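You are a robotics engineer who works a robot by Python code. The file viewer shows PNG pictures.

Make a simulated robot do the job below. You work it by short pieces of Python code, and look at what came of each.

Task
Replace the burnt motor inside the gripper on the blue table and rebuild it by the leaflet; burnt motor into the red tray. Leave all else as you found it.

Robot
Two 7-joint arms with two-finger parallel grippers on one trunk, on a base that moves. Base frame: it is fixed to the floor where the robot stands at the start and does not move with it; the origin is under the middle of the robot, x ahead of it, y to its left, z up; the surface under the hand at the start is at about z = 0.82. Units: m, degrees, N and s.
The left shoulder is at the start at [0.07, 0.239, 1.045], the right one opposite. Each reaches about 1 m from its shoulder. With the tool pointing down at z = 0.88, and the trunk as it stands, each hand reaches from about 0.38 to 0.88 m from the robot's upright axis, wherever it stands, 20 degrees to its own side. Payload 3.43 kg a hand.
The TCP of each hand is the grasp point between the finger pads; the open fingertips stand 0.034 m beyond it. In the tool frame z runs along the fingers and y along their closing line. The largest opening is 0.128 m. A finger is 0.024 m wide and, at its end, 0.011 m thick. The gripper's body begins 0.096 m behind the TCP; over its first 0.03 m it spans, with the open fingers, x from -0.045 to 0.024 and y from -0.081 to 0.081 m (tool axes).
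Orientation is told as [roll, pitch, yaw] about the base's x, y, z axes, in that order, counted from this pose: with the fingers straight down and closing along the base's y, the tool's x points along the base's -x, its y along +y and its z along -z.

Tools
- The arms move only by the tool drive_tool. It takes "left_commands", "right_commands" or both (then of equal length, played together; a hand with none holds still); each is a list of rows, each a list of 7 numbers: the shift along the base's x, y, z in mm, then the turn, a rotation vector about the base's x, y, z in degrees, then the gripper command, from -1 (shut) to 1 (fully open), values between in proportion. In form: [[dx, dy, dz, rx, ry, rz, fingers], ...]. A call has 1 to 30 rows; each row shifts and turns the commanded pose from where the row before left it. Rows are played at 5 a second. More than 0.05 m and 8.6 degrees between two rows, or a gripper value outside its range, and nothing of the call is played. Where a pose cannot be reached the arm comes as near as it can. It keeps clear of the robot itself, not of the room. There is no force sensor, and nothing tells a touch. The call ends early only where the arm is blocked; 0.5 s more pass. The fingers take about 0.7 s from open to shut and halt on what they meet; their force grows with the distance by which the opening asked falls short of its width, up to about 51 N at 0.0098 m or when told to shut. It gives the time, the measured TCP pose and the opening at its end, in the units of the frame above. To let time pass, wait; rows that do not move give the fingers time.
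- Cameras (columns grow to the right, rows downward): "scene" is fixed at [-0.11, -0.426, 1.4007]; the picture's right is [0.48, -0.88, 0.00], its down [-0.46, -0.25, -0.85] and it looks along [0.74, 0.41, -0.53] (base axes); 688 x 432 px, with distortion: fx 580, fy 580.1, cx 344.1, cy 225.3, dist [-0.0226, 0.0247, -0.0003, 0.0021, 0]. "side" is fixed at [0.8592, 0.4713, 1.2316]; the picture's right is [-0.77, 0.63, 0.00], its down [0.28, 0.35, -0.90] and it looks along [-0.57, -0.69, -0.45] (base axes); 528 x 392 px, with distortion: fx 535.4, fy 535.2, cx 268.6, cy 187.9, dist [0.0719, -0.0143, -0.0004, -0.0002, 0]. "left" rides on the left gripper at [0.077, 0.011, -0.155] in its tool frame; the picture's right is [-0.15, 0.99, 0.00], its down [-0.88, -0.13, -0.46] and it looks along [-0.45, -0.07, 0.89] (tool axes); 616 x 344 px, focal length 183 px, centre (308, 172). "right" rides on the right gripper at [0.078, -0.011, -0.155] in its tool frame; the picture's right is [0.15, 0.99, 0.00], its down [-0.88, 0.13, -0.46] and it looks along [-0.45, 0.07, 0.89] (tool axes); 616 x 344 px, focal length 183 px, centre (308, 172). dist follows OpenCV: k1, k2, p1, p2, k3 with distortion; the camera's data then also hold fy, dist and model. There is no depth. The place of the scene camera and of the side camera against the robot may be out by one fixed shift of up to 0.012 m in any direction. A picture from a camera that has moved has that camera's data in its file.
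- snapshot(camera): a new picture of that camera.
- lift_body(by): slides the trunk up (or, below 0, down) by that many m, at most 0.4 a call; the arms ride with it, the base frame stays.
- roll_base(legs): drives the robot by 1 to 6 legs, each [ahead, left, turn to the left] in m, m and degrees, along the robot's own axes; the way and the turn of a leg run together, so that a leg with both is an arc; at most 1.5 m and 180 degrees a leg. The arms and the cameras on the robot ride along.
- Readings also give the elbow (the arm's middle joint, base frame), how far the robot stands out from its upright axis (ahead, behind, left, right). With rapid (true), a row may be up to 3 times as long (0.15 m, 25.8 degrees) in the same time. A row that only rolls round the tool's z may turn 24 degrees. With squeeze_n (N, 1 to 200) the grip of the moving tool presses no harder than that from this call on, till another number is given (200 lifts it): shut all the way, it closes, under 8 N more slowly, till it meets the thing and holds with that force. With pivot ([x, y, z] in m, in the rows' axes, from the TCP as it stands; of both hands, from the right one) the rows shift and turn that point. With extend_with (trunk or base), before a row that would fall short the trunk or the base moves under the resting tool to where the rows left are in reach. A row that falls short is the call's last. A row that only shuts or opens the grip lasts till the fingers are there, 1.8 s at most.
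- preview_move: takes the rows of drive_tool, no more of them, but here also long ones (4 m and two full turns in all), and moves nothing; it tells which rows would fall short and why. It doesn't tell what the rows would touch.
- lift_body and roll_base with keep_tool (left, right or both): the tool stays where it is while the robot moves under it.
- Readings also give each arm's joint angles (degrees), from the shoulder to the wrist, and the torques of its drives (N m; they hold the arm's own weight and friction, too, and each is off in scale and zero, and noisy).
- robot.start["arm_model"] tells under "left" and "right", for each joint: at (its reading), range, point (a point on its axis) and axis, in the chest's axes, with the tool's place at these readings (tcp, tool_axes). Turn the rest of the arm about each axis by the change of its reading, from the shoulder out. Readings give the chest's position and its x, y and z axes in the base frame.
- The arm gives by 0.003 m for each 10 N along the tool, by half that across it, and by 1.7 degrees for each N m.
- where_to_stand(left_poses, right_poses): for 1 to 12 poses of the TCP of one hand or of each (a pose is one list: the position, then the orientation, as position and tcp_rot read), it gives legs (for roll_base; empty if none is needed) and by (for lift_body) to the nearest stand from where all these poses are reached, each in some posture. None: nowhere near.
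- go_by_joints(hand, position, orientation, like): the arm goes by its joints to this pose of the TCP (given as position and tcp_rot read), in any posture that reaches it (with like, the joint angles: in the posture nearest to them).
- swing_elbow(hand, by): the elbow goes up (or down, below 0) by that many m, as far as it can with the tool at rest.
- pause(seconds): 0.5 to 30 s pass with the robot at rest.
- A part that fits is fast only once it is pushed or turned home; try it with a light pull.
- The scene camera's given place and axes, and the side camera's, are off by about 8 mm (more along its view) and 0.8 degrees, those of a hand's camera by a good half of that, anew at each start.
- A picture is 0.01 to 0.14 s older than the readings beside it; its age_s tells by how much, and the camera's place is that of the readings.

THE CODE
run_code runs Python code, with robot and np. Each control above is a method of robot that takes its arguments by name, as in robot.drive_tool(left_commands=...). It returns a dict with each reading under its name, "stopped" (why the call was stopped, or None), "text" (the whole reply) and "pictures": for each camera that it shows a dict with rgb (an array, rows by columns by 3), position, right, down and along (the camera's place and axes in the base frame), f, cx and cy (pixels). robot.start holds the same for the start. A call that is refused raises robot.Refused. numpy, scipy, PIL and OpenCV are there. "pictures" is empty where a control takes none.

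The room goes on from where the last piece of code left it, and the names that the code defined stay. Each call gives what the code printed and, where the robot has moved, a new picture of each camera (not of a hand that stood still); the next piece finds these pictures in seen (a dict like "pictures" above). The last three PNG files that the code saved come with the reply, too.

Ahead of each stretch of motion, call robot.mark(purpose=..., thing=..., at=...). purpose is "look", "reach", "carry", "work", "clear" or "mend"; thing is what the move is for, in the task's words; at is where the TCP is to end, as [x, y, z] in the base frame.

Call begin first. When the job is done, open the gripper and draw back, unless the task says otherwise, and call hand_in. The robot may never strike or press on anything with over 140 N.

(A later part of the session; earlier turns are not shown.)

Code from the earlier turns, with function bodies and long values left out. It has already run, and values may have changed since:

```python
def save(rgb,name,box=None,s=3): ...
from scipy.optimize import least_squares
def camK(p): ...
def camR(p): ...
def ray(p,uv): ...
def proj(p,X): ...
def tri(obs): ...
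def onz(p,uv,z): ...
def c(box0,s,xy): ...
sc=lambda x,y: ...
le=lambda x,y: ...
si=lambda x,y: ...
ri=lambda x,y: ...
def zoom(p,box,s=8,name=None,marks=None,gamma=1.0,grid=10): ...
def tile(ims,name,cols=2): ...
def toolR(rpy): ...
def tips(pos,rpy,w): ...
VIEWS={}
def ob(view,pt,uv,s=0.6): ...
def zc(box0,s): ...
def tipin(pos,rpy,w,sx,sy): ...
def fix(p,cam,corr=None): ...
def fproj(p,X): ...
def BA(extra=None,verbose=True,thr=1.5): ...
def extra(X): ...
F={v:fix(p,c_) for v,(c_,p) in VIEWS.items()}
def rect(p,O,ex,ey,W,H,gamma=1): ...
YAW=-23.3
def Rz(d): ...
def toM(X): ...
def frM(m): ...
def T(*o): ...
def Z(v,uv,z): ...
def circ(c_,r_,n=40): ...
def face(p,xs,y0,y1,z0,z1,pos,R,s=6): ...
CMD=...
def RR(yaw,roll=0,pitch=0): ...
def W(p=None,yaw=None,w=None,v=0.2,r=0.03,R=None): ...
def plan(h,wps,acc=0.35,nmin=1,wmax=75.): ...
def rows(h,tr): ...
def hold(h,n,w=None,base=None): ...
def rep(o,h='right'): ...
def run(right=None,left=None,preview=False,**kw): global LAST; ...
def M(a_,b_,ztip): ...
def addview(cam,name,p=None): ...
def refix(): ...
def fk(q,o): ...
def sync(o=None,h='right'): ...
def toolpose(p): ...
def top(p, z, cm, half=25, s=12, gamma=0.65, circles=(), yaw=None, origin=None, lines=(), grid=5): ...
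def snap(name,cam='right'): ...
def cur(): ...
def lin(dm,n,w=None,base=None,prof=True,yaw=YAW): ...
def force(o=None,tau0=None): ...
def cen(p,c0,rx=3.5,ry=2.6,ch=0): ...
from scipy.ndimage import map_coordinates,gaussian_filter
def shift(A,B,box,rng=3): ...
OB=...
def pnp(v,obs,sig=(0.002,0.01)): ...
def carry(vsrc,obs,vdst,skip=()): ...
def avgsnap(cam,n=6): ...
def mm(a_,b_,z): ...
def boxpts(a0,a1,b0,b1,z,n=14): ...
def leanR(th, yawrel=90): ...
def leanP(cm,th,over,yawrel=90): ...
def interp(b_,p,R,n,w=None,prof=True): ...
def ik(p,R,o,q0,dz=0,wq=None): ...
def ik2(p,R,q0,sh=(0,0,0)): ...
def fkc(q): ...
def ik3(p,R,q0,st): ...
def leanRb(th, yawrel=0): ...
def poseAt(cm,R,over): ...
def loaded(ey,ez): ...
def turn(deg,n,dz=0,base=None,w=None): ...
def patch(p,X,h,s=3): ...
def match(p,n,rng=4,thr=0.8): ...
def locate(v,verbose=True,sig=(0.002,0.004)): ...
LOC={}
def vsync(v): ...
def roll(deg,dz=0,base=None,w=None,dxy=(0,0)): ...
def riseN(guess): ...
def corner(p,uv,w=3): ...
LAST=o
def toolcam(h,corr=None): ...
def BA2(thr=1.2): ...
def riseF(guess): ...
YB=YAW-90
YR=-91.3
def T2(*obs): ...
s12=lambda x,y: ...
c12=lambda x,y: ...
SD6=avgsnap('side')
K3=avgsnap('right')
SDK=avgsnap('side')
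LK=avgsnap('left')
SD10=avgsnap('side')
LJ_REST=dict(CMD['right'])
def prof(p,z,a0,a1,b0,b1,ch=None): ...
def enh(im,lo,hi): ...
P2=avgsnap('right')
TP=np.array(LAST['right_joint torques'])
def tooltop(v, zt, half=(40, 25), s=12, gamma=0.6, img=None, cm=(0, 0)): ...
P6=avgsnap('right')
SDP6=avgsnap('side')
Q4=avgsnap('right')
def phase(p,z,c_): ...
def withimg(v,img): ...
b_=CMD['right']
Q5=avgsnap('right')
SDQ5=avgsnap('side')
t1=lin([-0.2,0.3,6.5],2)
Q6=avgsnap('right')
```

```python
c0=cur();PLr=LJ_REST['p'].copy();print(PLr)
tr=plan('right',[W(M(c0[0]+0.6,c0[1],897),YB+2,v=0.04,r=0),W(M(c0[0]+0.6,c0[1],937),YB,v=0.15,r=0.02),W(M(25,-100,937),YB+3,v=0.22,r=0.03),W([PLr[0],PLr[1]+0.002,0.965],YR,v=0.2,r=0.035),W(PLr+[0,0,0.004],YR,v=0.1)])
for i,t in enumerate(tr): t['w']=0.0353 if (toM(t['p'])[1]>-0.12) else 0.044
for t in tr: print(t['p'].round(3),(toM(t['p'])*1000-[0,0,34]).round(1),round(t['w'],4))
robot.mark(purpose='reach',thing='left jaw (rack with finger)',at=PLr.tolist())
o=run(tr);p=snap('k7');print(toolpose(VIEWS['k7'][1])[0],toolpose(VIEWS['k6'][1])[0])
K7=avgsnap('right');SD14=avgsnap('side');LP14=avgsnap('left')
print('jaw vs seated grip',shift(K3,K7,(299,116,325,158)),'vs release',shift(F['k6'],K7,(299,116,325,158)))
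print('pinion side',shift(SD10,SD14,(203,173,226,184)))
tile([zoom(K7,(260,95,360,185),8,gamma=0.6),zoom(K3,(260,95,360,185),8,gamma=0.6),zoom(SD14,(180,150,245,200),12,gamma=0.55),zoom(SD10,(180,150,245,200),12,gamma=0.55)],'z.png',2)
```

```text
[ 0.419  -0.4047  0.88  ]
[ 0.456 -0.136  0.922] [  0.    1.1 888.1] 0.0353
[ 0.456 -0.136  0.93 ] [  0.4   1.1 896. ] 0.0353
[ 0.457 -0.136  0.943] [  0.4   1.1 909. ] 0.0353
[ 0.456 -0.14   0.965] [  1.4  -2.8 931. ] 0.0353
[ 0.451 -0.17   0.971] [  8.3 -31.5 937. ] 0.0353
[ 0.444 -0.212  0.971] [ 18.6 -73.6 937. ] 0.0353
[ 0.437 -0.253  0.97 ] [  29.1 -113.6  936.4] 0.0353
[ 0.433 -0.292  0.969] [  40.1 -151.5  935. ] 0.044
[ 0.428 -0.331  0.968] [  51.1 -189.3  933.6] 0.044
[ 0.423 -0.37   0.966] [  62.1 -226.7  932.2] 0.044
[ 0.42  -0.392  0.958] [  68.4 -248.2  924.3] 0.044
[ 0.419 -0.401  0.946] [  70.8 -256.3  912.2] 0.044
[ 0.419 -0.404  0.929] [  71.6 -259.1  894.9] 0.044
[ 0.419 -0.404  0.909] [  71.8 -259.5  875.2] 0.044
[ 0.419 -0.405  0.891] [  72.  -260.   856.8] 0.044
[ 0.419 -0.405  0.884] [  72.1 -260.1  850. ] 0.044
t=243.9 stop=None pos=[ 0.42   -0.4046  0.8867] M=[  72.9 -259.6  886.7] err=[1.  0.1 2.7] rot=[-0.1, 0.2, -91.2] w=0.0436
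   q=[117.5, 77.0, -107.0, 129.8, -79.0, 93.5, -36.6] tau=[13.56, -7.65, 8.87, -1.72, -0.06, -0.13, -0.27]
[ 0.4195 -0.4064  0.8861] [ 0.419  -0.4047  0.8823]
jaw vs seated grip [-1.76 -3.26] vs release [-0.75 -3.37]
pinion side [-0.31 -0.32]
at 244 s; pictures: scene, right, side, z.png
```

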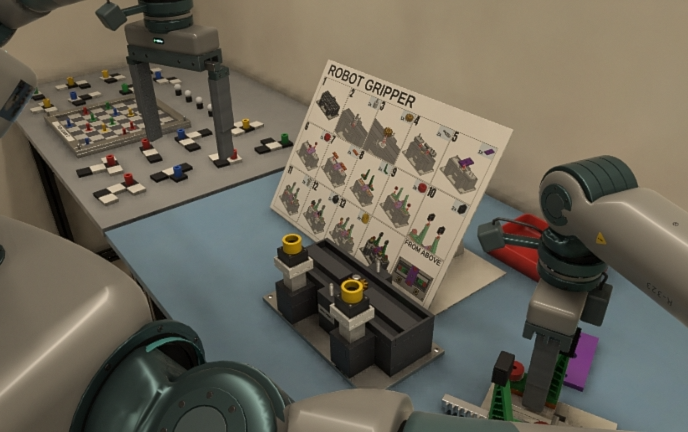

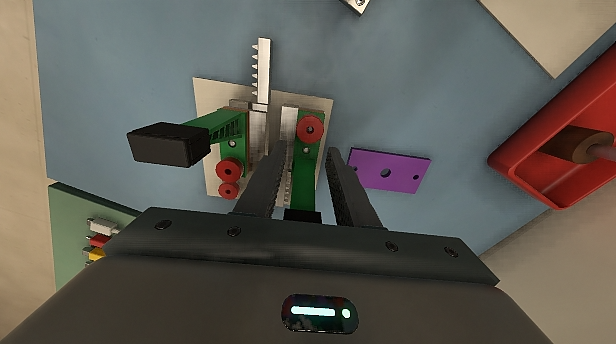

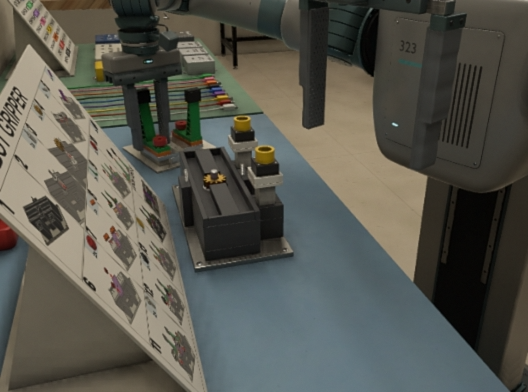

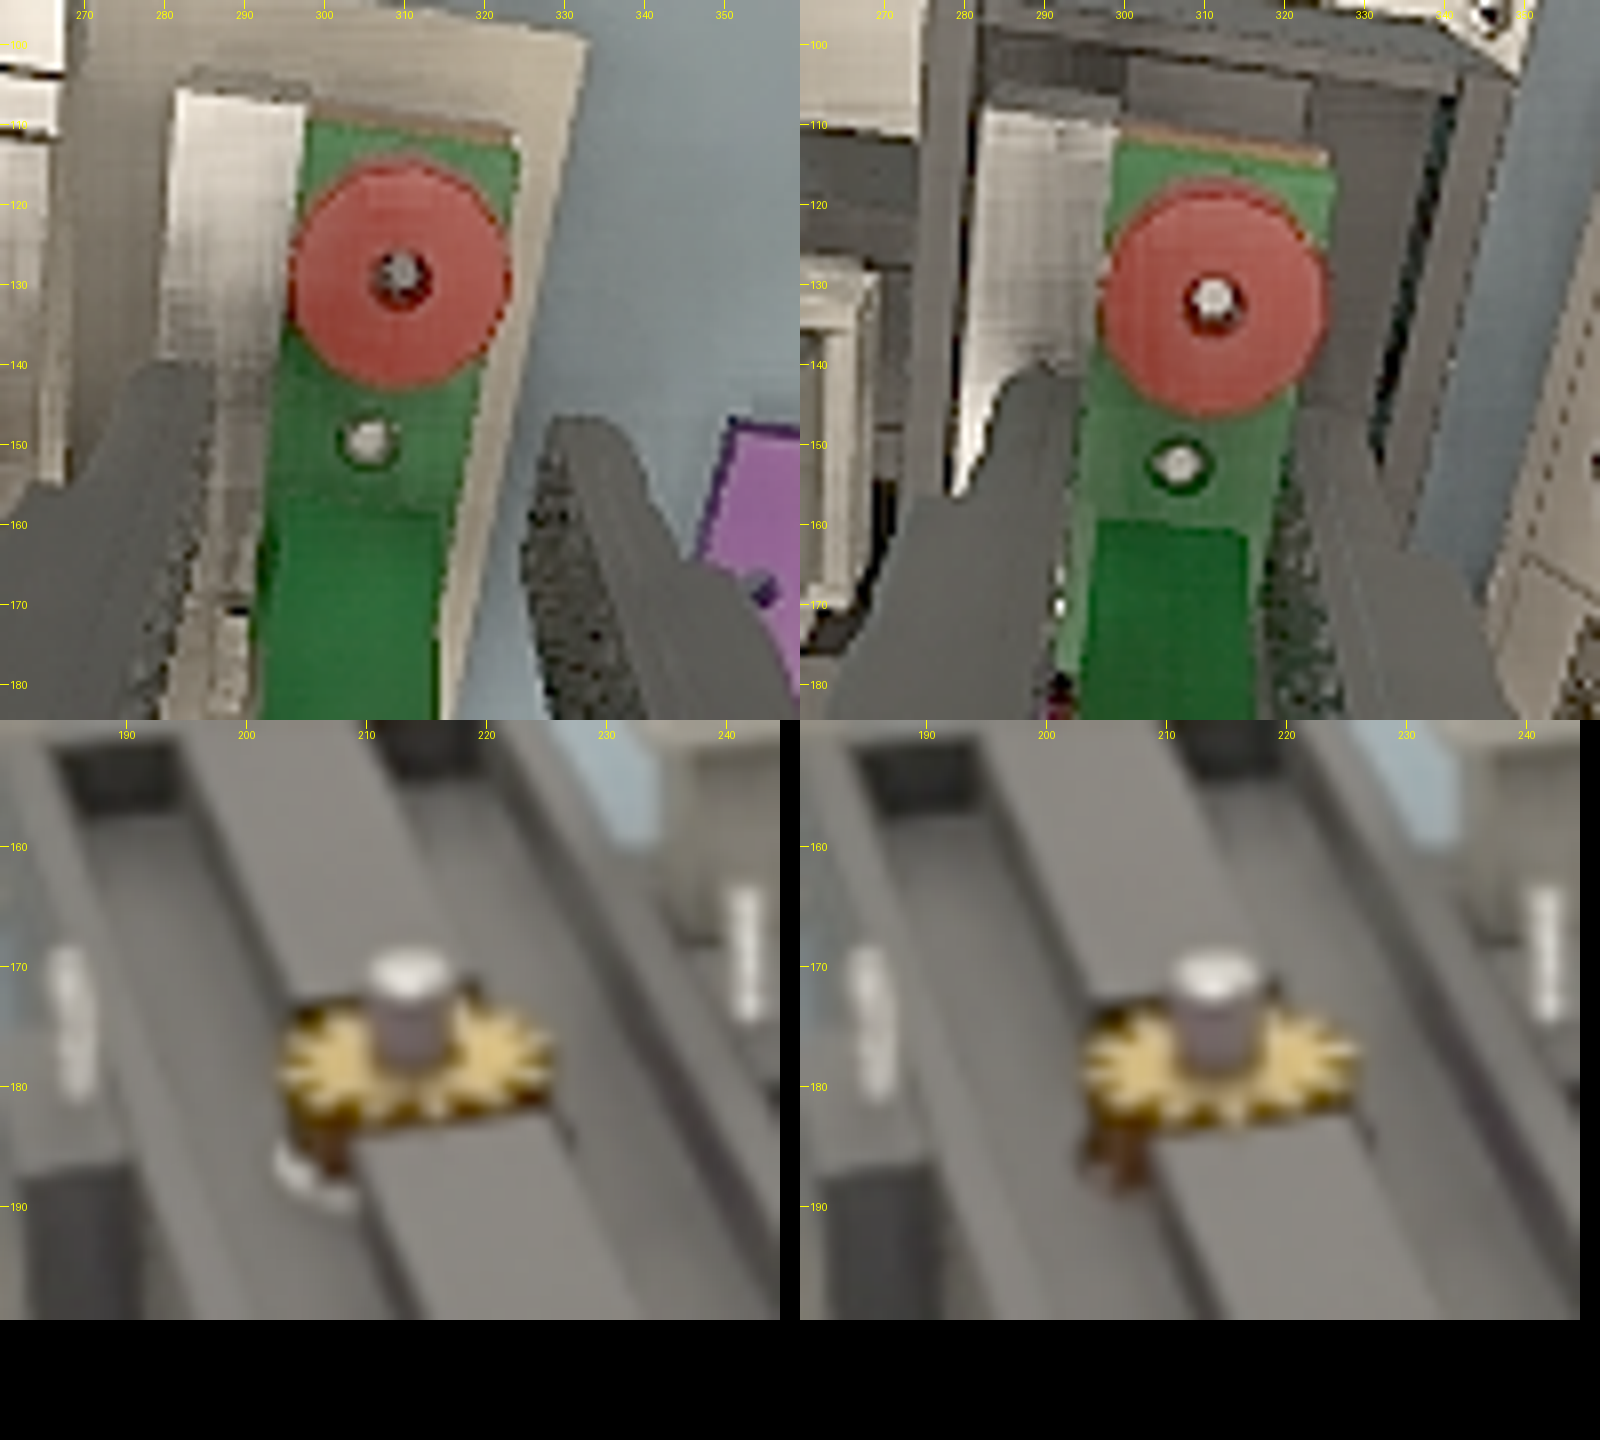

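```python
t1=lin([-1.3,2.0,-3.2],2,yaw=0,w=0.034)
o=run(t1+hold('right',1,0.0,t1[-1]));p=snap('k8');print(toolpose(VIEWS['k8'][1])[0])
K8=avgsnap('right')
for nm,b_ in [('nut',(297,116,326,148)),('pin',(300,147,314,160)),('carr',(279,104,300,125)),('finger',(292,155,320,200)),('pad',(284,205,326,222))]:
    print(nm,shift(K3,K8,b_),shift(F['k4'],K8,b_))
tile([zoom(K8,(260,95,360,225),7,gamma=0.6),zoom(F['k4'],(260,95,360,225),7,gamma=0.6)],'z.png',2)
```

```text
t=245.3 stop=None pos=[ 0.419  -0.4038  0.8828] M=[  71.7 -259.3  882.8] err=[ 1.3 -1.1  2. ] rot=[0.0, 0.2, -91.0] w=0.0256
   q=[117.1, 77.0, -107.1, 130.4, -79.5, 93.2, -36.2] tau=[13.4, -7.65, 8.85, -1.83, 0.11, 0.13, -0.23]
[ 0.4189 -0.4033  0.8833]
nut [-0.49  0.1 ] [-0.21  0.05]
pin [-0.46  0.26] [-0.37  0.42]
carr [-0.07  0.39] [0.08 0.22]
finger [-2.96 12.  ] [-0.39  0.12]
pad [-0.58  0.04] [-0.42 -0.22]
at 245 s; pictures: scene, right, side, z.png
```

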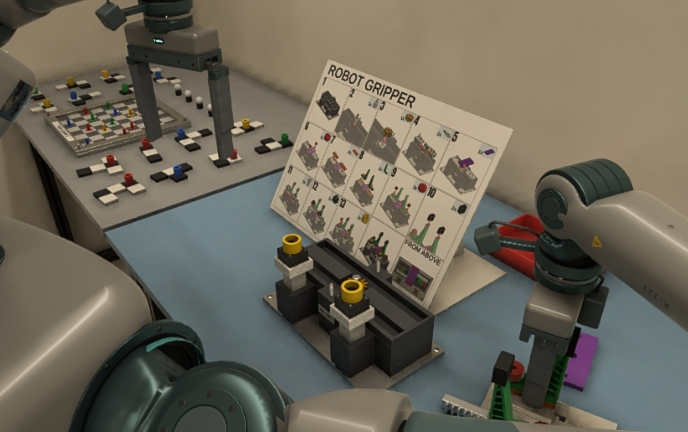

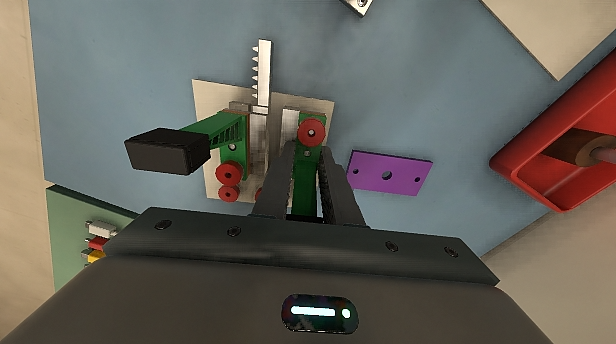

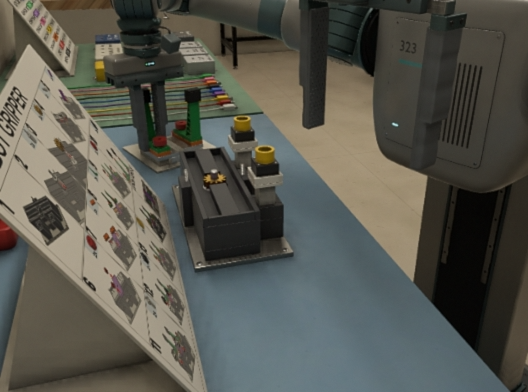

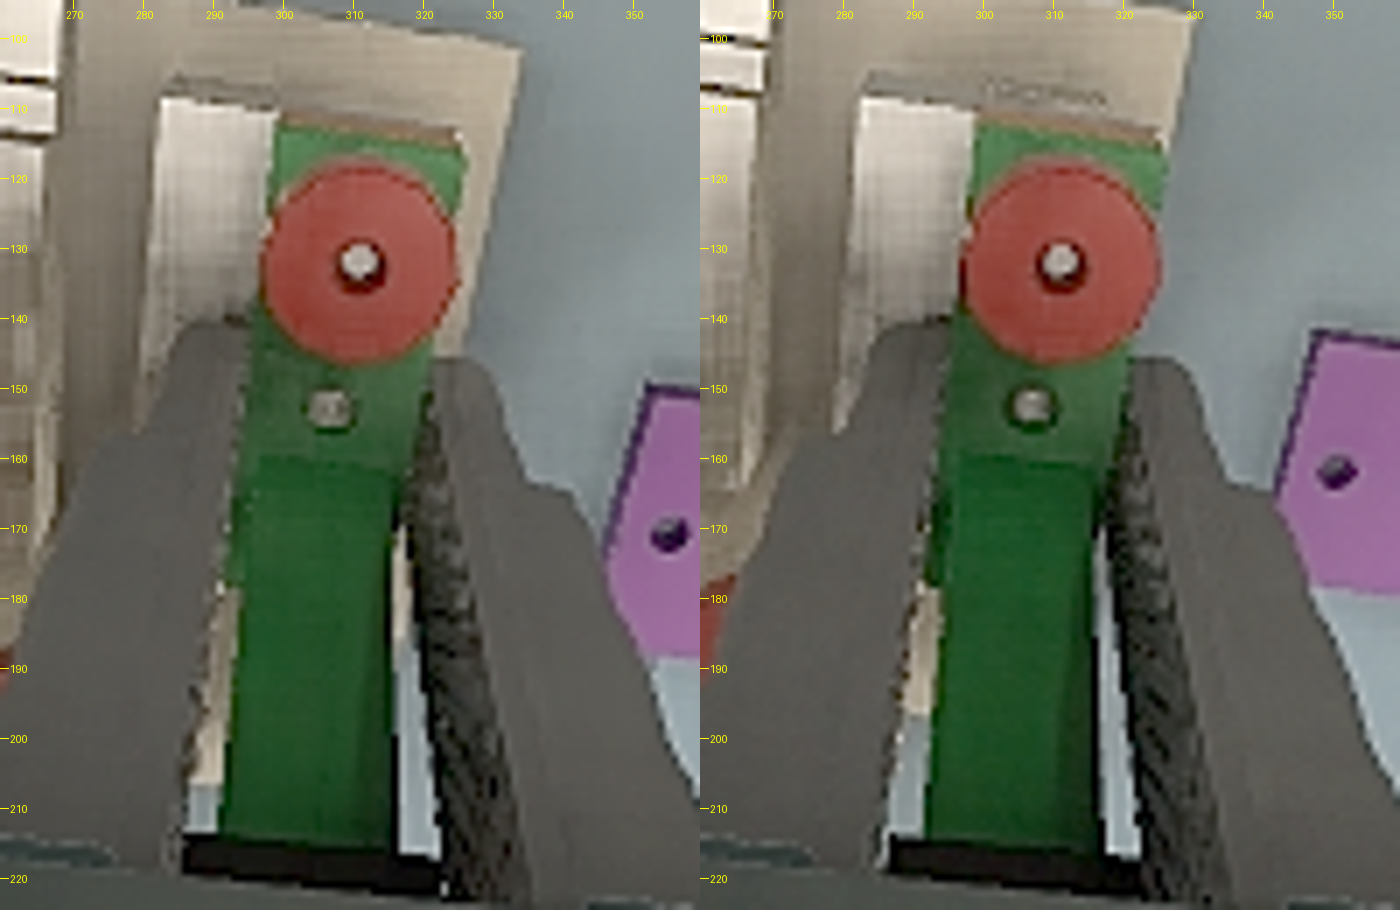

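```python
robot.mark(purpose='carry',thing='left jaw: rack into the near channel, meshing with the pinion',at=M(1.3,63.2,904).tolist())
p0=CMD['right']['p']
tr=plan('right',[W([p0[0],p0[1],0.905],YR,v=0.06,r=0),W([p0[0]+0.002,p0[1],0.968],YR,v=0.15,r=0.035),W(M(40,-130,957),YR,v=0.17,r=0.03),W(M(12,0,957),YB+4,v=0.17,r=0.03),W(M(1.0,63.2,952),YB,v=0.13,r=0.015),W(M(1.0,63.2,919),YB,v=0.05)])
print(len(tr),run(tr,preview=True))
for t in tr:
    Rm=(t['R']*RR(YB).inv()).as_matrix()@Rz(YAW); tail=t['p']+Rm@np.array([-0.030,-0.090,0]); co=t['p']+Rm@np.array([-0.030,0.043,0])
    print((toM(t['p'])*1000-[0,0,34]).round(1),t['R'].as_euler('xyz',degrees=True)[2].round(1),'tail',tail[:2].round(3),(toM(tail)*1000)[:2].round(0),'corner',(toM(co)*1000)[:2].round(0))
```

```text
20 every row is in reach
[  70.1 -258.8  853.2] -91.3 tail [ 0.386 -0.492] [  76. -353.] corner [  26. -230.]
[  70.1 -258.8  864.8] -91.3 tail [ 0.386 -0.492] [  76. -353.] corner [  26. -230.]
[  70.3 -258.7  877.8] -91.3 tail [ 0.386 -0.492] [  76. -353.] corner [  26. -230.]
[  71.  -258.4  901.9] -91.3 tail [ 0.387 -0.492] [  77. -353.] corner [  27. -230.]
[  70.1 -252.   925.6] -91.3 tail [ 0.388 -0.486] [  76. -347.] corner [  26. -223.]
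[  65.1 -230.5  938.9] -91.3 tail [ 0.392 -0.464] [  71. -325.] corner [  21. -202.]
[  57.2 -199.2  944.6] -91.3 tail [ 0.397 -0.432] [  63. -294.] corner [  13. -171.]
[  49.4 -167.8  950.2] -91.3 tail [ 0.403 -0.4  ] [  55. -262.] corner [   5. -139.]
[  41.7 -136.3  955.1] -91.3 tail [ 0.408 -0.368] [  48. -231.] corner [  -2. -108.]
[  34.5 -104.4  957. ] -94.8 tail [ 0.409 -0.334] [  35. -199.] corner [ -8. -73.]
[ 27.6 -72.3 957. ] -99.3 tail [ 0.408 -0.299] [  20. -167.] corner [-12. -38.]
[ 20.7 -40.2 957. ] -103.7 tail [ 0.408 -0.263] [   6. -134.] corner [-16.  -3.]
[ 14.   -8.6 956.7] -108.1 tail [ 0.409 -0.227] [  -8. -101.] corner [-20.  32.]
[  9.1  16.7 955.6] -110.4 tail [ 0.411 -0.2  ] [-16. -75.] corner [-23.  58.]
[  4.8  41.4 953.7] -111.9 tail [ 0.415 -0.174] [-23. -49.] corner [-26.  84.]
[  1.9  58.2 949.8] -113.1 tail [ 0.417 -0.156] [-28. -32.] corner [-28. 101.]
[  1.2  62.3 943.5] -113.3 tail [ 0.418 -0.151] [-29. -28.] corner [-29. 105.]
[  1.   63.2 934.7] -113.3 tail [ 0.418 -0.15 ] [-29. -27.] corner [-29. 106.]
[  1.   63.2 925.1] -113.3 tail [ 0.418 -0.15 ] [-29. -27.] corner [-29. 106.]
[  1.   63.2 919. ] -113.3 tail [ 0.418 -0.15 ] [-29. -27.] corner [-29. 106.]
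at 245 s; pictures: scene, side
```

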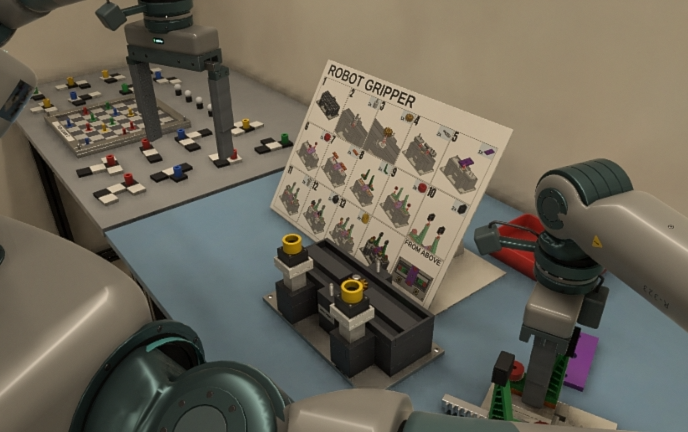

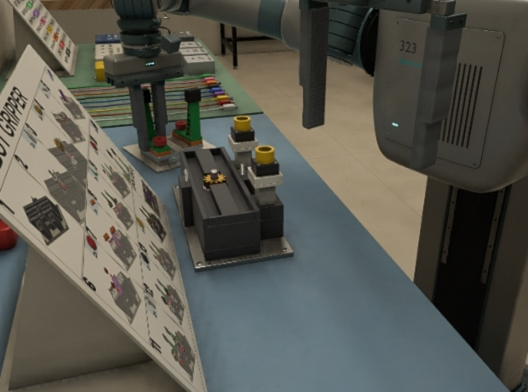

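```python
tr=plan('right',[W([p0[0]+0.0015,p0[1],0.905],YR,v=0.06,r=0),W([p0[0]+0.003,p0[1],0.968],YR,v=0.15,r=0.035),W(M(40,-130,957),YR,v=0.17,r=0.03),W(M(12,0,957),YB+4,v=0.17,r=0.03),W(M(1.0,63.2,952),YB,v=0.13,r=0.015),W(M(1.0,63.2,919),YB,v=0.05)])
o=run(tr);p=snap('k9');print(toM(toolpose(VIEWS['k9'][1])[0])*1000-[0,0,34]);r=locate('k9');print(OB['k9']);TK9=np.array(LAST['right_joint torques'])
K9=avgsnap('right');SDK9=avgsnap('side');LK9=avgsnap('left')
for nm,b_ in [('nut',(299,118,324,146)),('pin',(300,147,314,160)),('carr',(283,106,300,125)),('pad',(284,205,326,222))]:
    print(nm,shift(K3,K9,b_))
tile([zoom(K9,(240,70,360,225),6,gamma=0.6),zoom(K3,(240,70,360,225),6,gamma=0.6)],'z.png',2)
tile([zoom(LK9,(130,110,225,180),9,gamma=0.55),zoom(LK,(130,110,225,180),9,gamma=0.55),zoom(SDK9,(180,145,275,215),9,gamma=0.55),zoom(SDK,(180,145,275,215),9,gamma=0.55)],'t.png',2)
```

```text
t=249.9 stop=None pos=[ 0.485  -0.0793  0.954 ] M=[  4.   64.9 954. ] err=[3.4 0.3 1. ] rot=[0.0, -0.3, -113.0] w=0.0256
   q=[121.9, 26.8, -105.1, 116.5, -64.4, 78.5, 16.3] tau=[24.65, -0.04, 9.22, -3.87, -0.05, -0.13, -0.21]
[  2.0793  64.3243 920.4254]
k9 tips [  2.6  64.7 921.9] rpy [  -0.01   -0.36 -113.01] rms 0.23 4 | minus cmd [1.6 1.5 2.9]
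{'scNL': array([258.8696,  82.8832]), 'plNL': array([251.1762,  76.0212]), 'plFL': array([348.5441,  91.4633]), 'cL3': array([256.8219, 140.921 ])}
nut [-0.44  0.09]
pin [-0.1   0.01]
carr [-0.31  0.04]
pad [-0.33 -0.04]
at 250 s; pictures: scene, right, side, z.png, t.png
```

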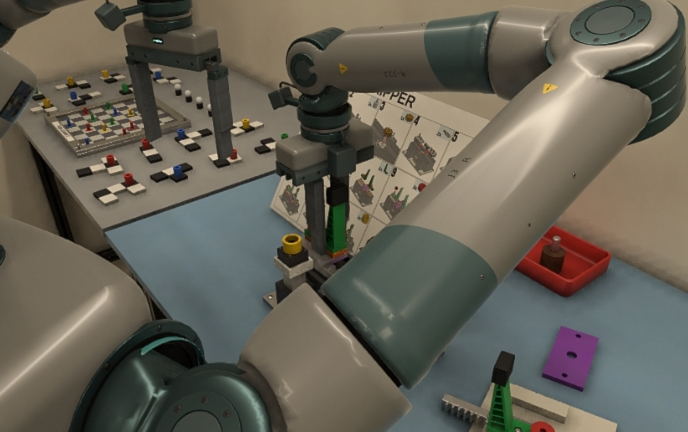

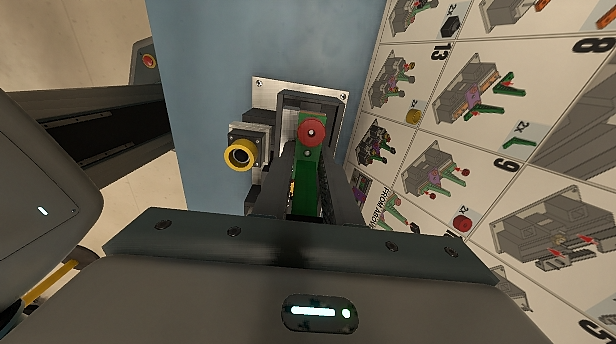

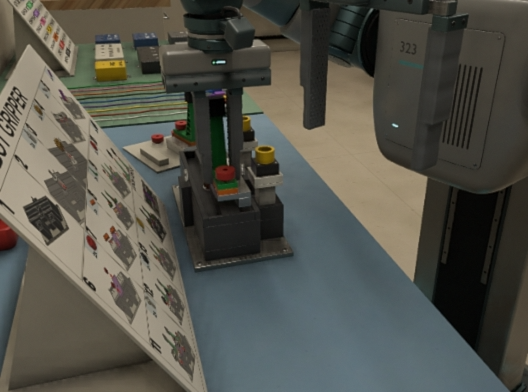

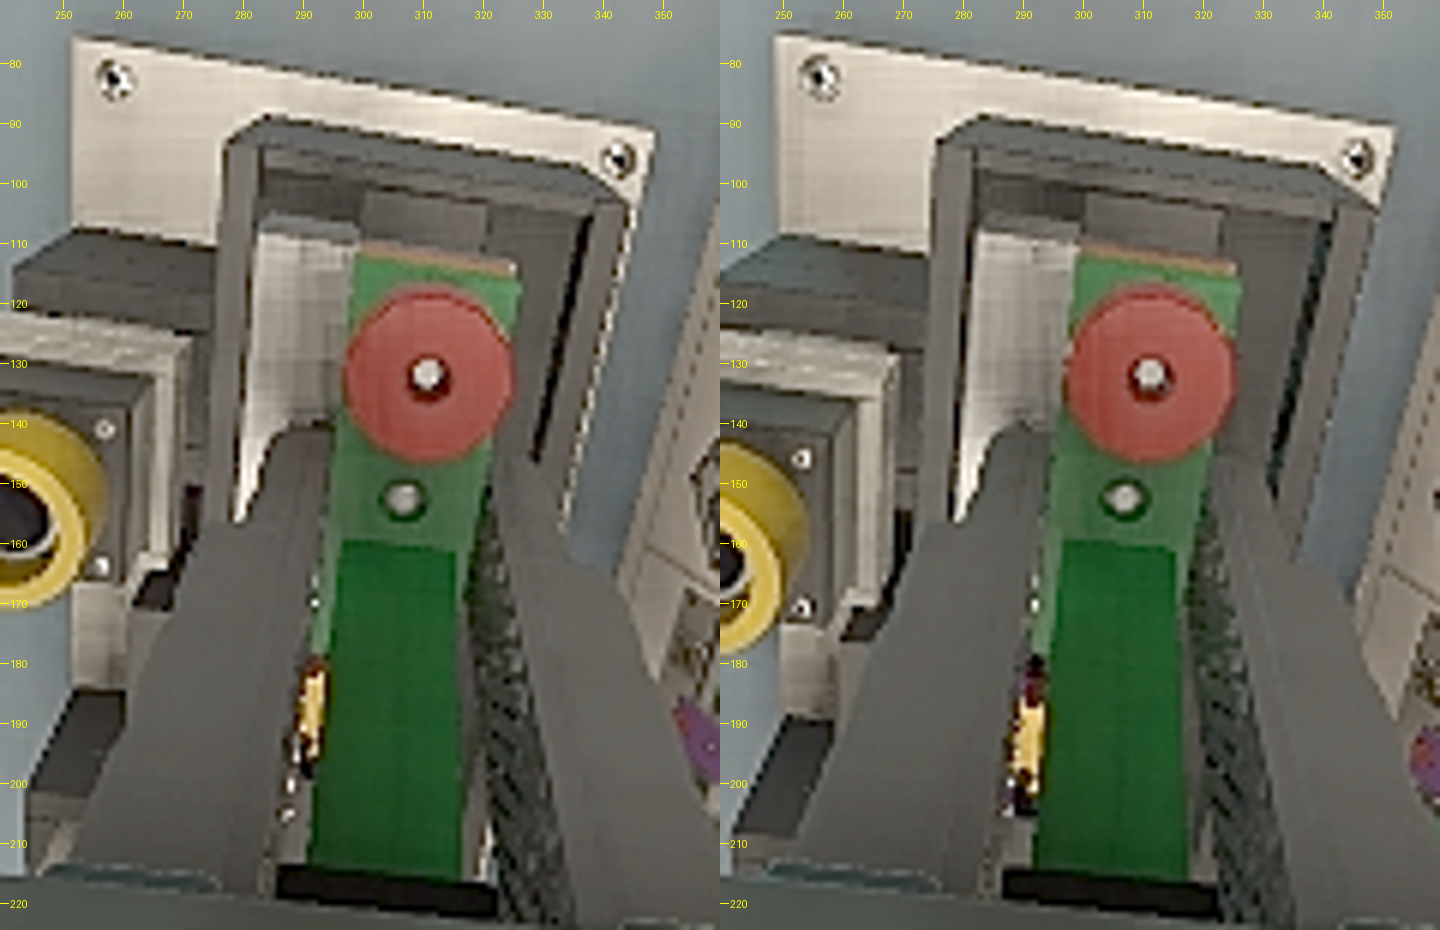

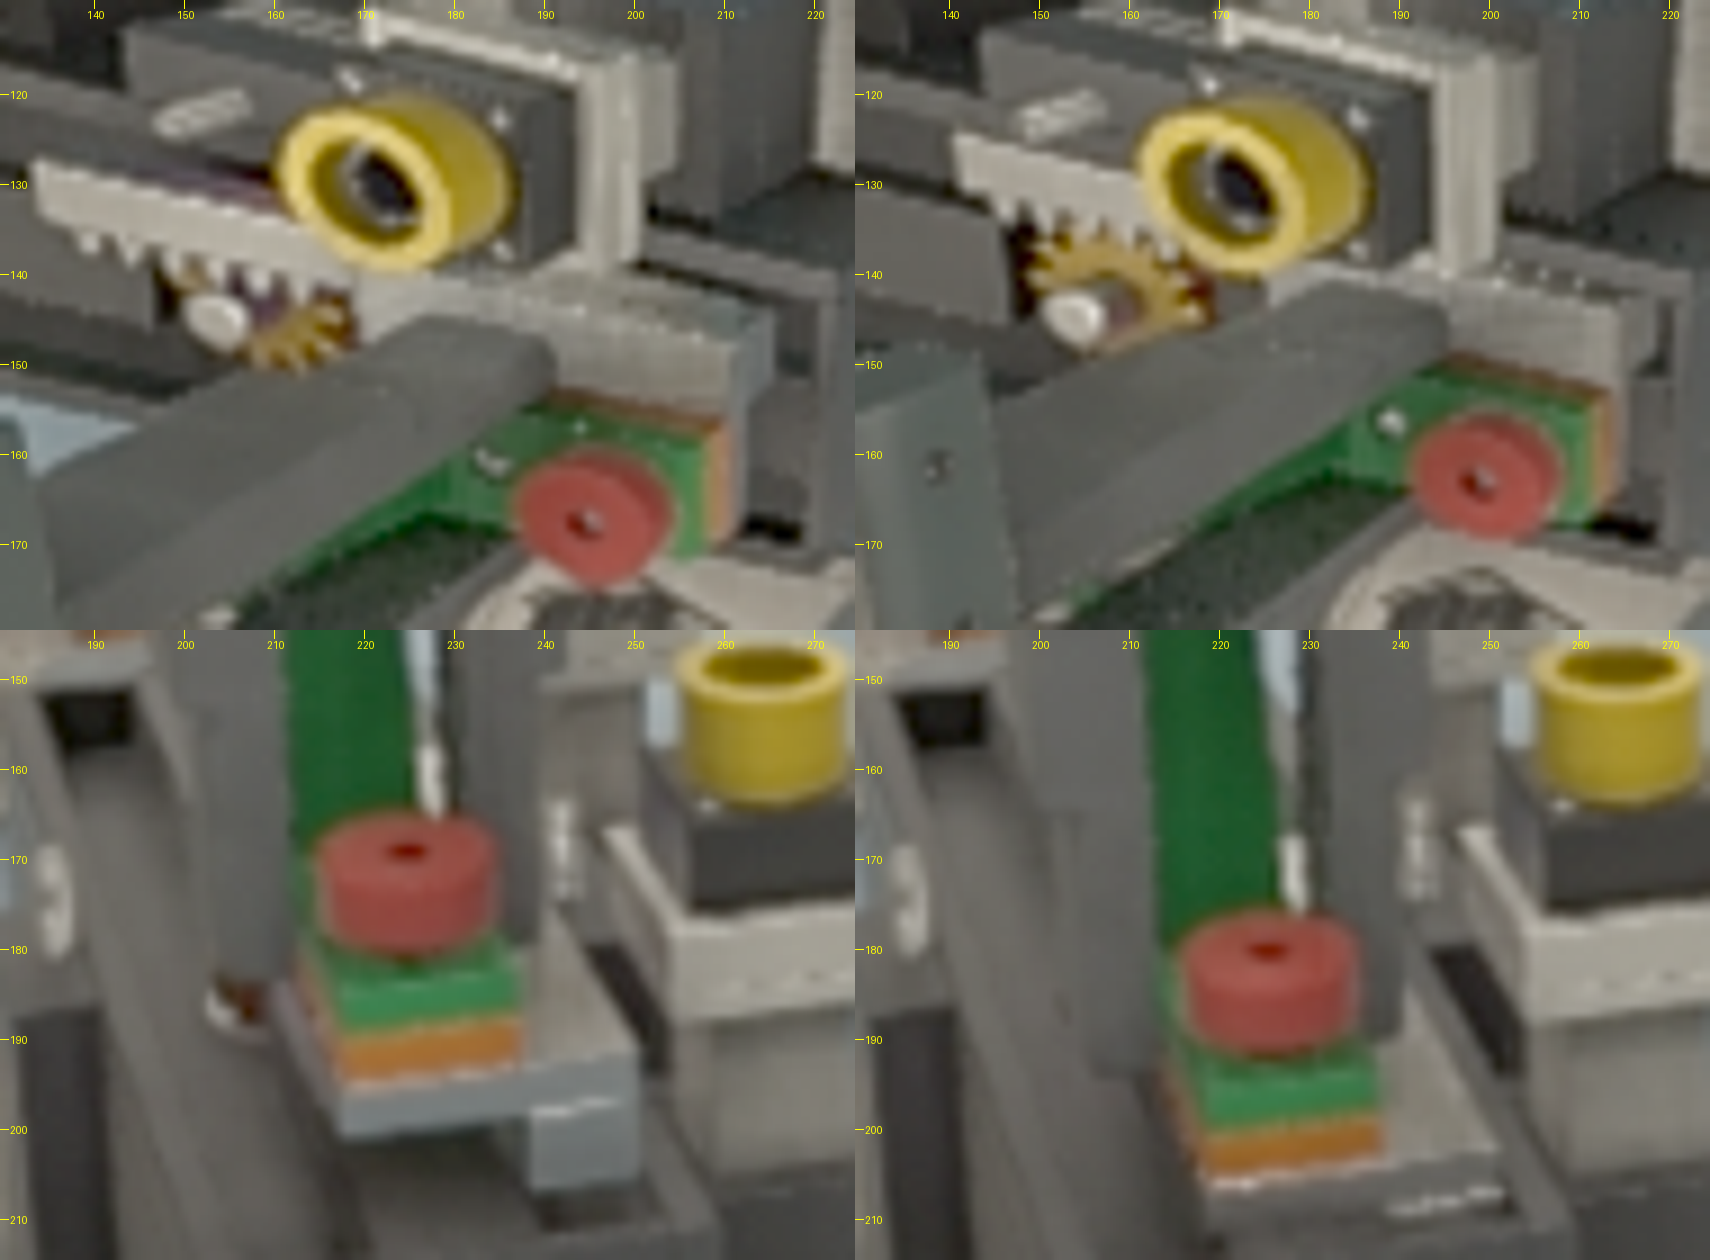

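```python
def shift2(A,B,box,d0,rng=2):
    B2=dict(rgb=np.roll(np.asarray(B['rgb']),(-d0[1],-d0[0]),(0,1)))
    return shift(A,B2,box,rng)+np.array(d0)
def disp(X,obs):
    # obs: list of (cam pose, pixel shift); displacement in model axes (mm)
    f=lambda d:np.concatenate([fproj(p,(X+Rz(YAW)@d/1000)[None])[0]-fproj(p,X[None])[0]-s for p,s in obs])
    s=least_squares(f,np.zeros(3));return s.x.round(2),s.fun.round(2)
XN=mm(1.1,93.3,927)
s1=shift2(SDK,SDK9,(216,176,236,192),(-1,-11));s2=shift2(LK,LK9,(191,156,208,170),(-4,5));print(s1,s2)
print('nut disp',disp(XN,[(SDK,s1),(LK,s2)]))
print('K3 vs original in side',shift(SD6,SDK,(216,176,236,192)))
s3=shift2(LK,LK9,(138,122,150,136),(-7,3));print('tail',s3)
XT=mm(-23,-25,891.5)
for dz in (15.5,16.5,17.5):
    f=lambda d:fproj(LK,(XT+Rz(YAW)@np.r_[d,dz]/1000)[None])[0]-fproj(LK,XT[None])[0]-s3
    print(dz,least_squares(f,np.zeros(2)).x.round(2))
print(fproj(LK,np.array([XT,XN])))
# same landmarks, both pictures
ob={n:OB['k3'][n] for n in OB['k9'] if n in OB['k3']}
for v,o_ in(('k3',ob),('k9',{n:OB['k9'][n] for n in ob})):
    q_,tp_,e_,rms=pnp(v,o_,(0.002,0.004));print(v,(toM(tp_)*1000-[0,0,34]).round(2),e_.round(2),rms)
```

```text
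[ -0.91 -11.  ] [-4.64  4.12]
nut disp (array([ 0.49,  0.36, 15.94]), array([ 0.03,  0.03, -0.03,  0.04]))
K3 vs original in side [-0.82  0.85]
tail [-7.09  3.55]
15.5 [ 2.63 -0.33]
16.5 [2.12 0.52]
17.5 [1.61 1.36]
[[141.6646 127.0834]
 [198.7649 162.4011]]
k3 [  1.59  63.   905.11] [   0.04   -0.24 -113.29] 0.21494248875184083
k9 [  2.58  64.68 921.94] [  -0.01   -0.36 -113.01] 0.229607160277885
at 250 s; pictures: none, as the robot has not moved
```

```python
def relL(v,img,sd,lf):
    ob={n:OB['k3'][n] for n in OB[v] if n in OB['k3'] and n in('scNL','plNL','plFL','cL3','yelL')}
    a_=pnp('k3',ob,(0.002,0.004));b_=pnp(v,{n:OB[v][n] for n in ob},(0.002,0.004))
    d=(toM(b_[1])-toM(a_[1]))*1000;print('hand rel',d.round(2),(b_[2]-a_[2]).round(2),list(ob),'in hand',shift(K3,img,(299,118,324,146)),shift(K3,img,(283,106,300,125)))
    g=lambda p,X:np.round(fproj(p,(X+Rz(YAW)@d/1000)[None])[0]-fproj(p,X[None])[0]).astype(int)
    s1=shift2(SDK,sd,(216,176,236,192),g(SDK,XN));s2=shift2(LK,lf,(191,156,208,170),g(LK,XN));dn=disp(XN,[(SDK,s1),(LK,s2)]);print('nut',dn)
    s3=shift2(LK,lf,(138,122,150,134),g(LK,XT))
    f=lambda e:fproj(LK,(XT+Rz(YAW)@np.r_[e,dn[0][2]]/1000)[None])[0]-fproj(LK,XT[None])[0]-s3
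    print('tail',least_squares(f,np.zeros(2)).x.round(2))
b_=CMD['right'];c0=cur()
t1=interp(b_,M(c0[0]-1.1,c0[1]-1.2,c0[2]-2.8),RR(YB-0.3),2)
o=run(t1);p=snap('k10');r=locate('k10');print(force(tau0=TK9))
K10=avgsnap('right');SDK10=avgsnap('side');LK10=avgsnap('left');relL('k10',K10,SDK10,LK10)
tile([zoom(K10,(260,80,360,215),7,gamma=0.6),zoom(LK10,(125,110,185,170),14,gamma=0.55)],'z.png',2)
```

```text
t=250.6 stop=None pos=[ 0.4807 -0.0789  0.9493] M=[ -0.1  63.5 949.3] err=[ 0.6  1.4 -0.9] rot=[0.0, -0.2, -113.5] w=0.0256
   q=[121.8, 26.9, -105.3, 117.1, -64.6, 78.2, 17.2] tau=[25.65, -0.11, 9.37, -3.95, -0.04, -0.14, -0.18]
k10 tips [  1.3  62.9 918.7] rpy [  -0.02   -0.26 -113.5 ] rms 0.13 3 | minus cmd [1.4 0.9 2.5]
[-0.1 -0.   1.6]
hand rel [-0.28 -0.06 13.76] [-0.09 -0.05 -0.16] ['plNL', 'plFL', 'cL3'] in hand [-0.38  0.07] [-0.24  0.13]
nut (array([-0.69, -0.9 , 13.1 ]), array([ 0.1 ,  0.09, -0.11,  0.14]))
tail [ 0.08 -1.46]
at 251 s; pictures: scene, side, z.png
```

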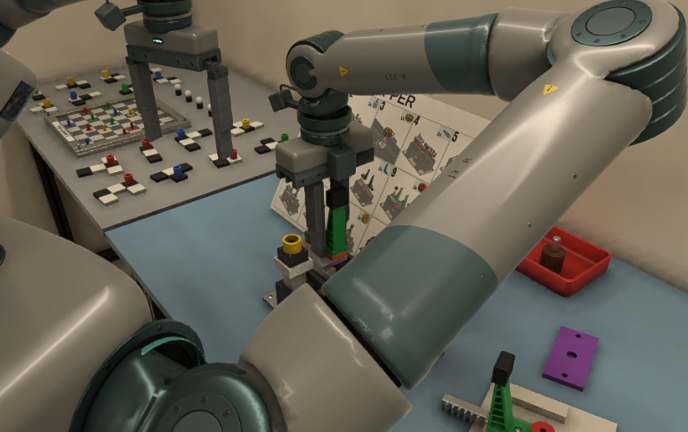

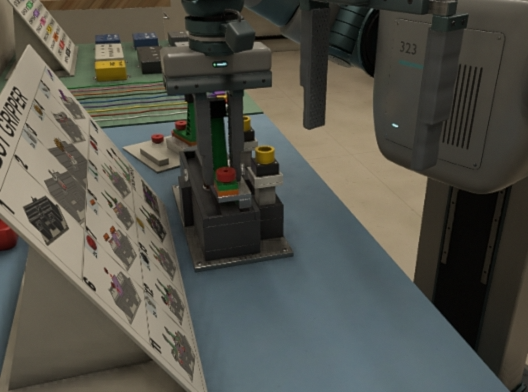

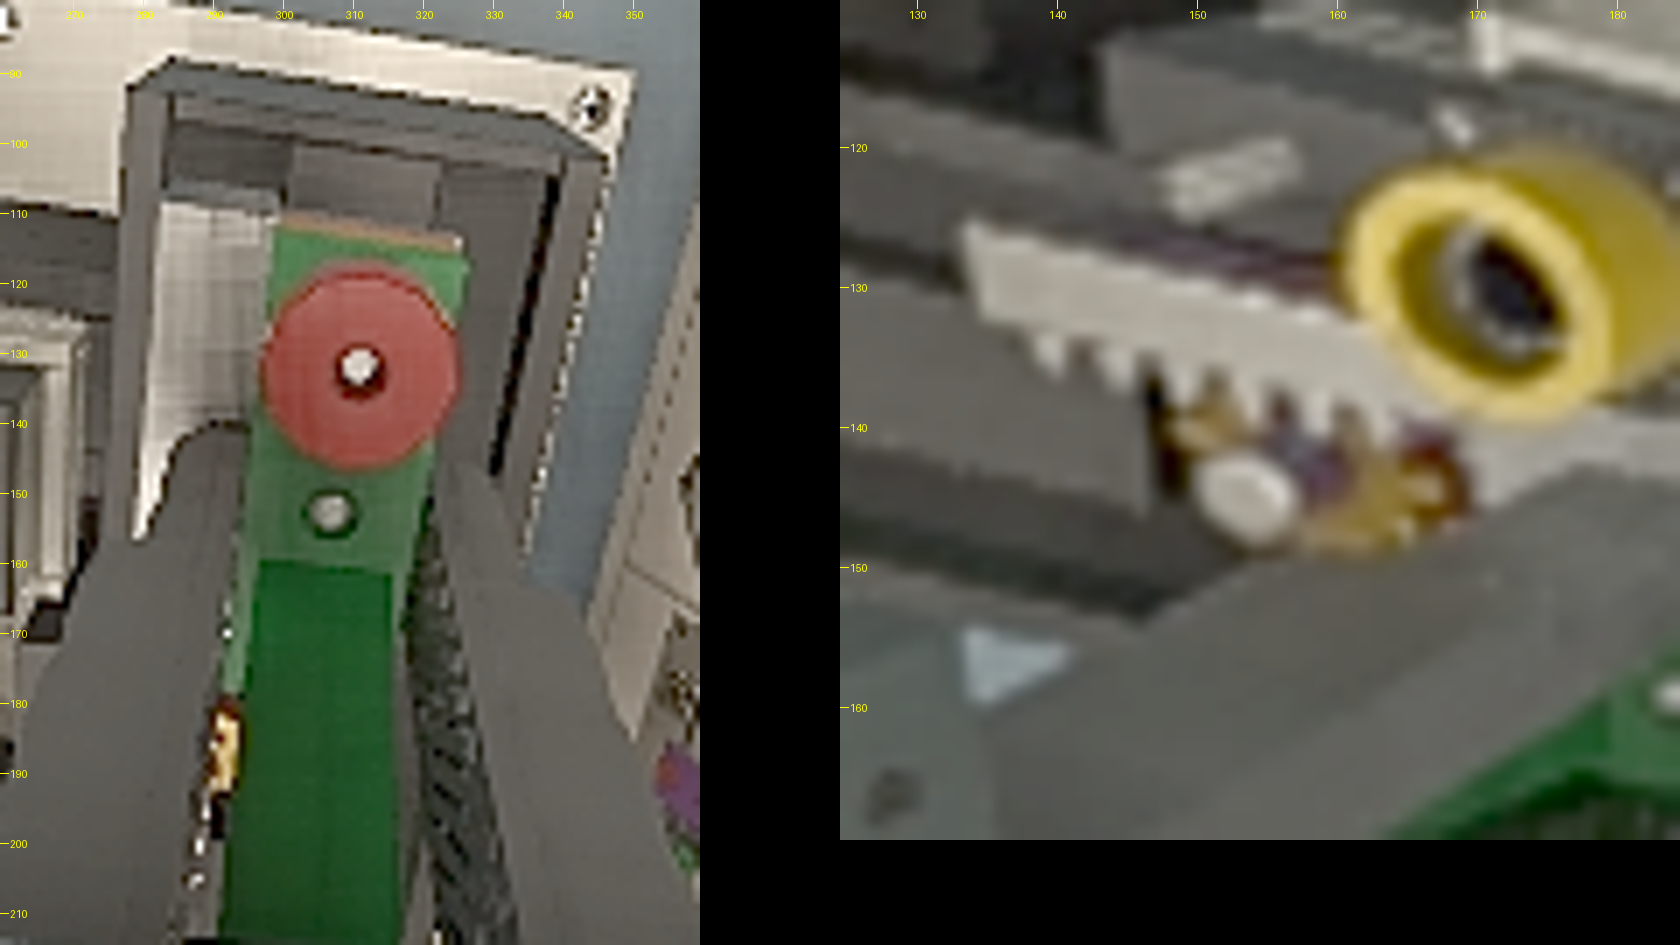

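```python
o=run(lin([0,0.2,-6],3));p=snap('k11');r=locate('k11');print(force(tau0=TK9))
K11=avgsnap('right');SDK11=avgsnap('side');LK11=avgsnap('left');relL('k11',K11,SDK11,LK11)
tile([zoom(K11,(260,80,360,215),7,gamma=0.6),zoom(LK11,(125,110,185,170),14,gamma=0.55)],'z.png',2)
```

```text
t=251.7 stop=None pos=[ 0.4808 -0.0793  0.9438] M=[  0.1  63.2 943.8] err=[ 0.6  0.8 -0.4] rot=[0.0, -0.2, -113.5] w=0.0256
   q=[121.2, 26.8, -105.6, 117.5, -65.4, 77.7, 17.6] tau=[24.63, -0.09, 9.42, -4.14, -0.04, -0.05, -0.26]
k11 tips [  0.5  63.  912.2] rpy [  -0.     -0.27 -113.49] rms 0.18 4 | minus cmd [0.6 0.8 2. ]
[ 0.1 -0.2  0.4]
hand rel [-1.1   0.05  7.11] [-0.04 -0.03 -0.2 ] ['scNL', 'plNL', 'plFL', 'cL3'] in hand [-0.38  0.12] [-0.19  0.14]
nut (array([-1.19, -0.61,  6.6 ]), array([ 0.07,  0.07, -0.08,  0.1 ]))
tail [-0.96 -1.6 ]
at 252 s; pictures: scene, right, side, z.png
```

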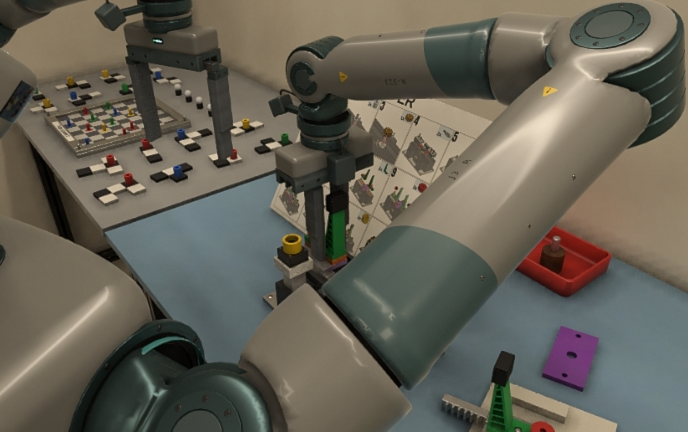

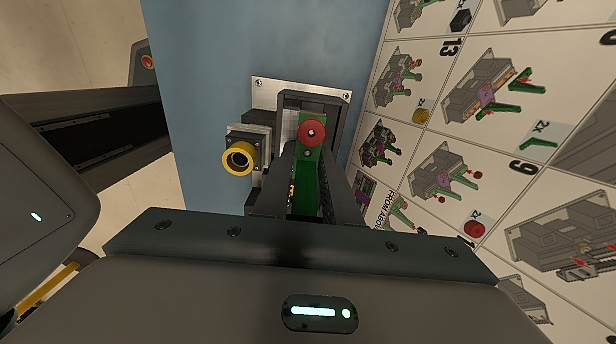

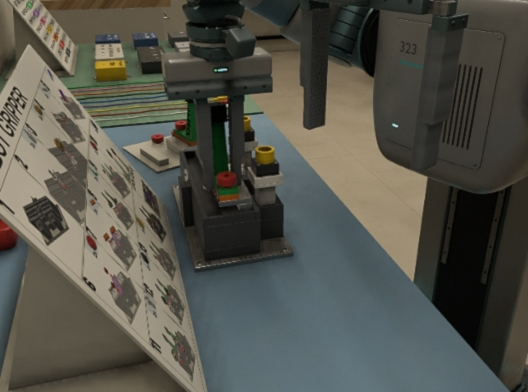

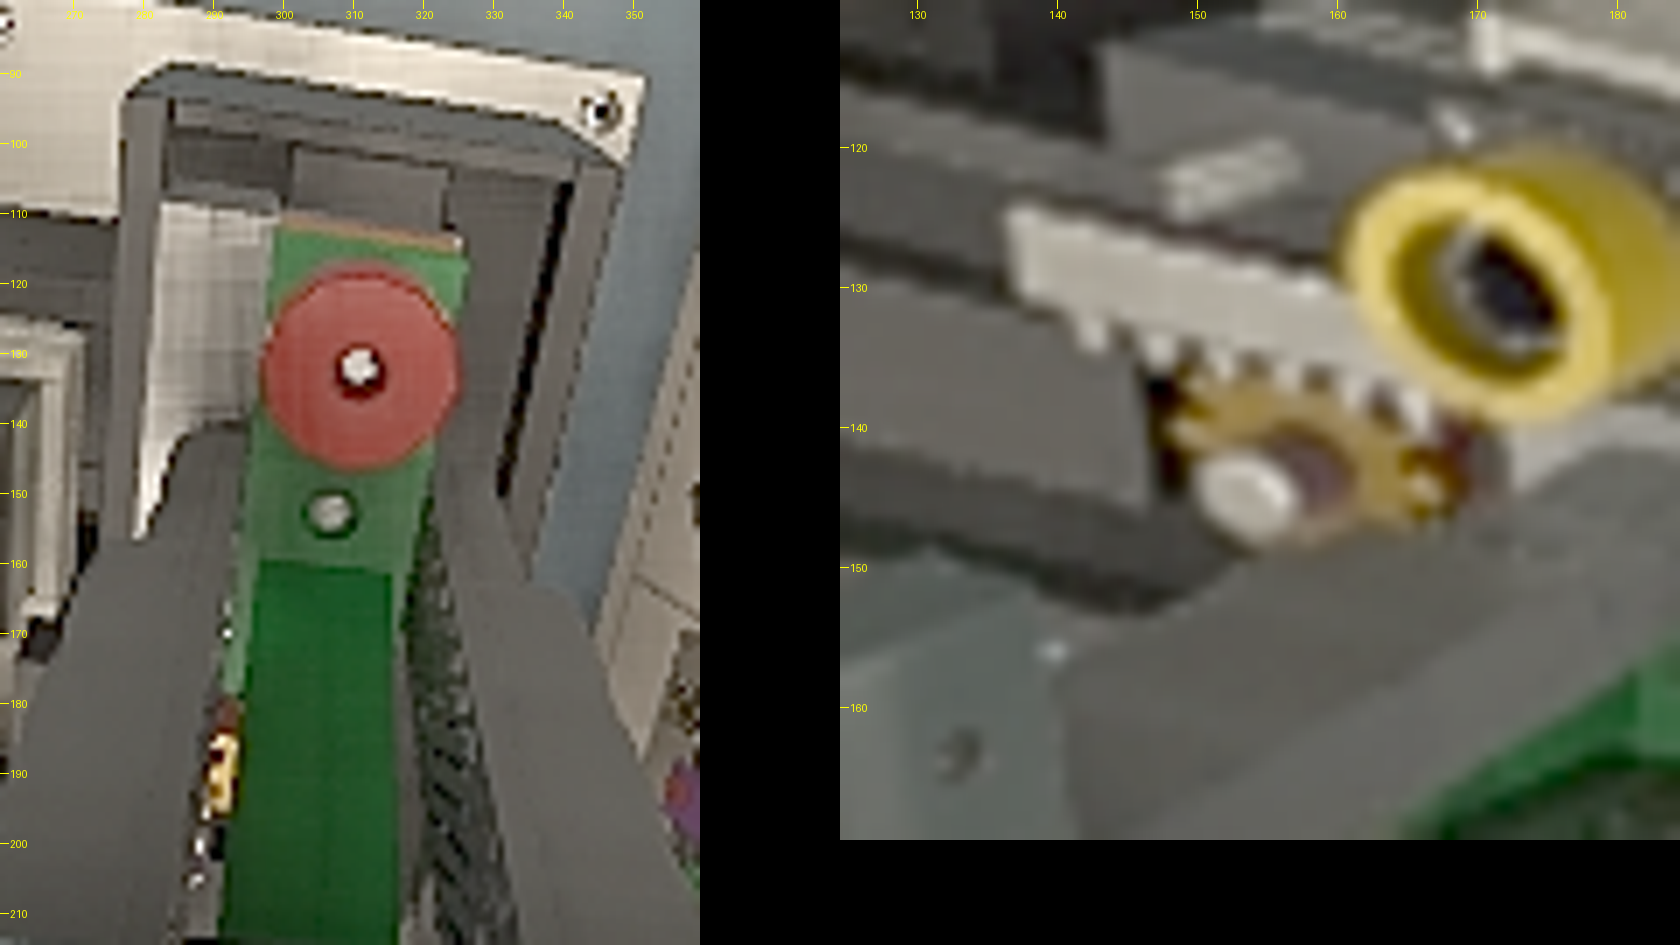

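```python
robot.mark(purpose='work',thing='left jaw: seat the rack',at=M(1.0,63.2,904).tolist())
o=run(lin([0.3,0.3,-12],4));p=snap('k12');r=locate('k12');print(force(tau0=TK9))
K12=avgsnap('right');SDK12=avgsnap('side');LK12=avgsnap('left');relL('k12',K12,SDK12,LK12)
tile([zoom(LK12,(125,110,225,180),9,gamma=0.55),zoom(LK,(125,110,225,180),9,gamma=0.55),zoom(SDK12,(180,150,280,220),9,gamma=0.55),zoom(SD6,(180,150,280,220),9,gamma=0.55)],'z.png',2)
```

```text
t=252.9 stop=None pos=[ 0.4821 -0.081   0.9374] M=[  2.   62.2 937.4] err=[ 1.5 -1.   5.2] rot=[0.0, 0.1, -113.6] w=0.0256
   q=[120.5, 27.1, -105.9, 118.0, -66.5, 76.9, 17.9] tau=[20.15, -1.35, 6.53, -2.76, -0.05, -0.22, -0.28]
k12 tips [  1.3  63.  906.3] rpy [  -0.03   -0.16 -113.54] rms 0.25 6 | minus cmd [1.1 0.5 8.1]
[ -0.1   0.6 -10.3]
hand rel [-0.35 -0.46 -0.15] [-0.02  0.32 -0.12] ['yelL', 'scNL', 'plNL', 'plFL', 'cL3'] in hand [-0.38  0.07] [-0.12  0.18]
nut (array([-0.37, -0.11,  0.19]), array([ 0.02,  0.02, -0.02,  0.03]))
tail [-0.42  0.25]
at 253 s; pictures: scene, right, side, z.png
```

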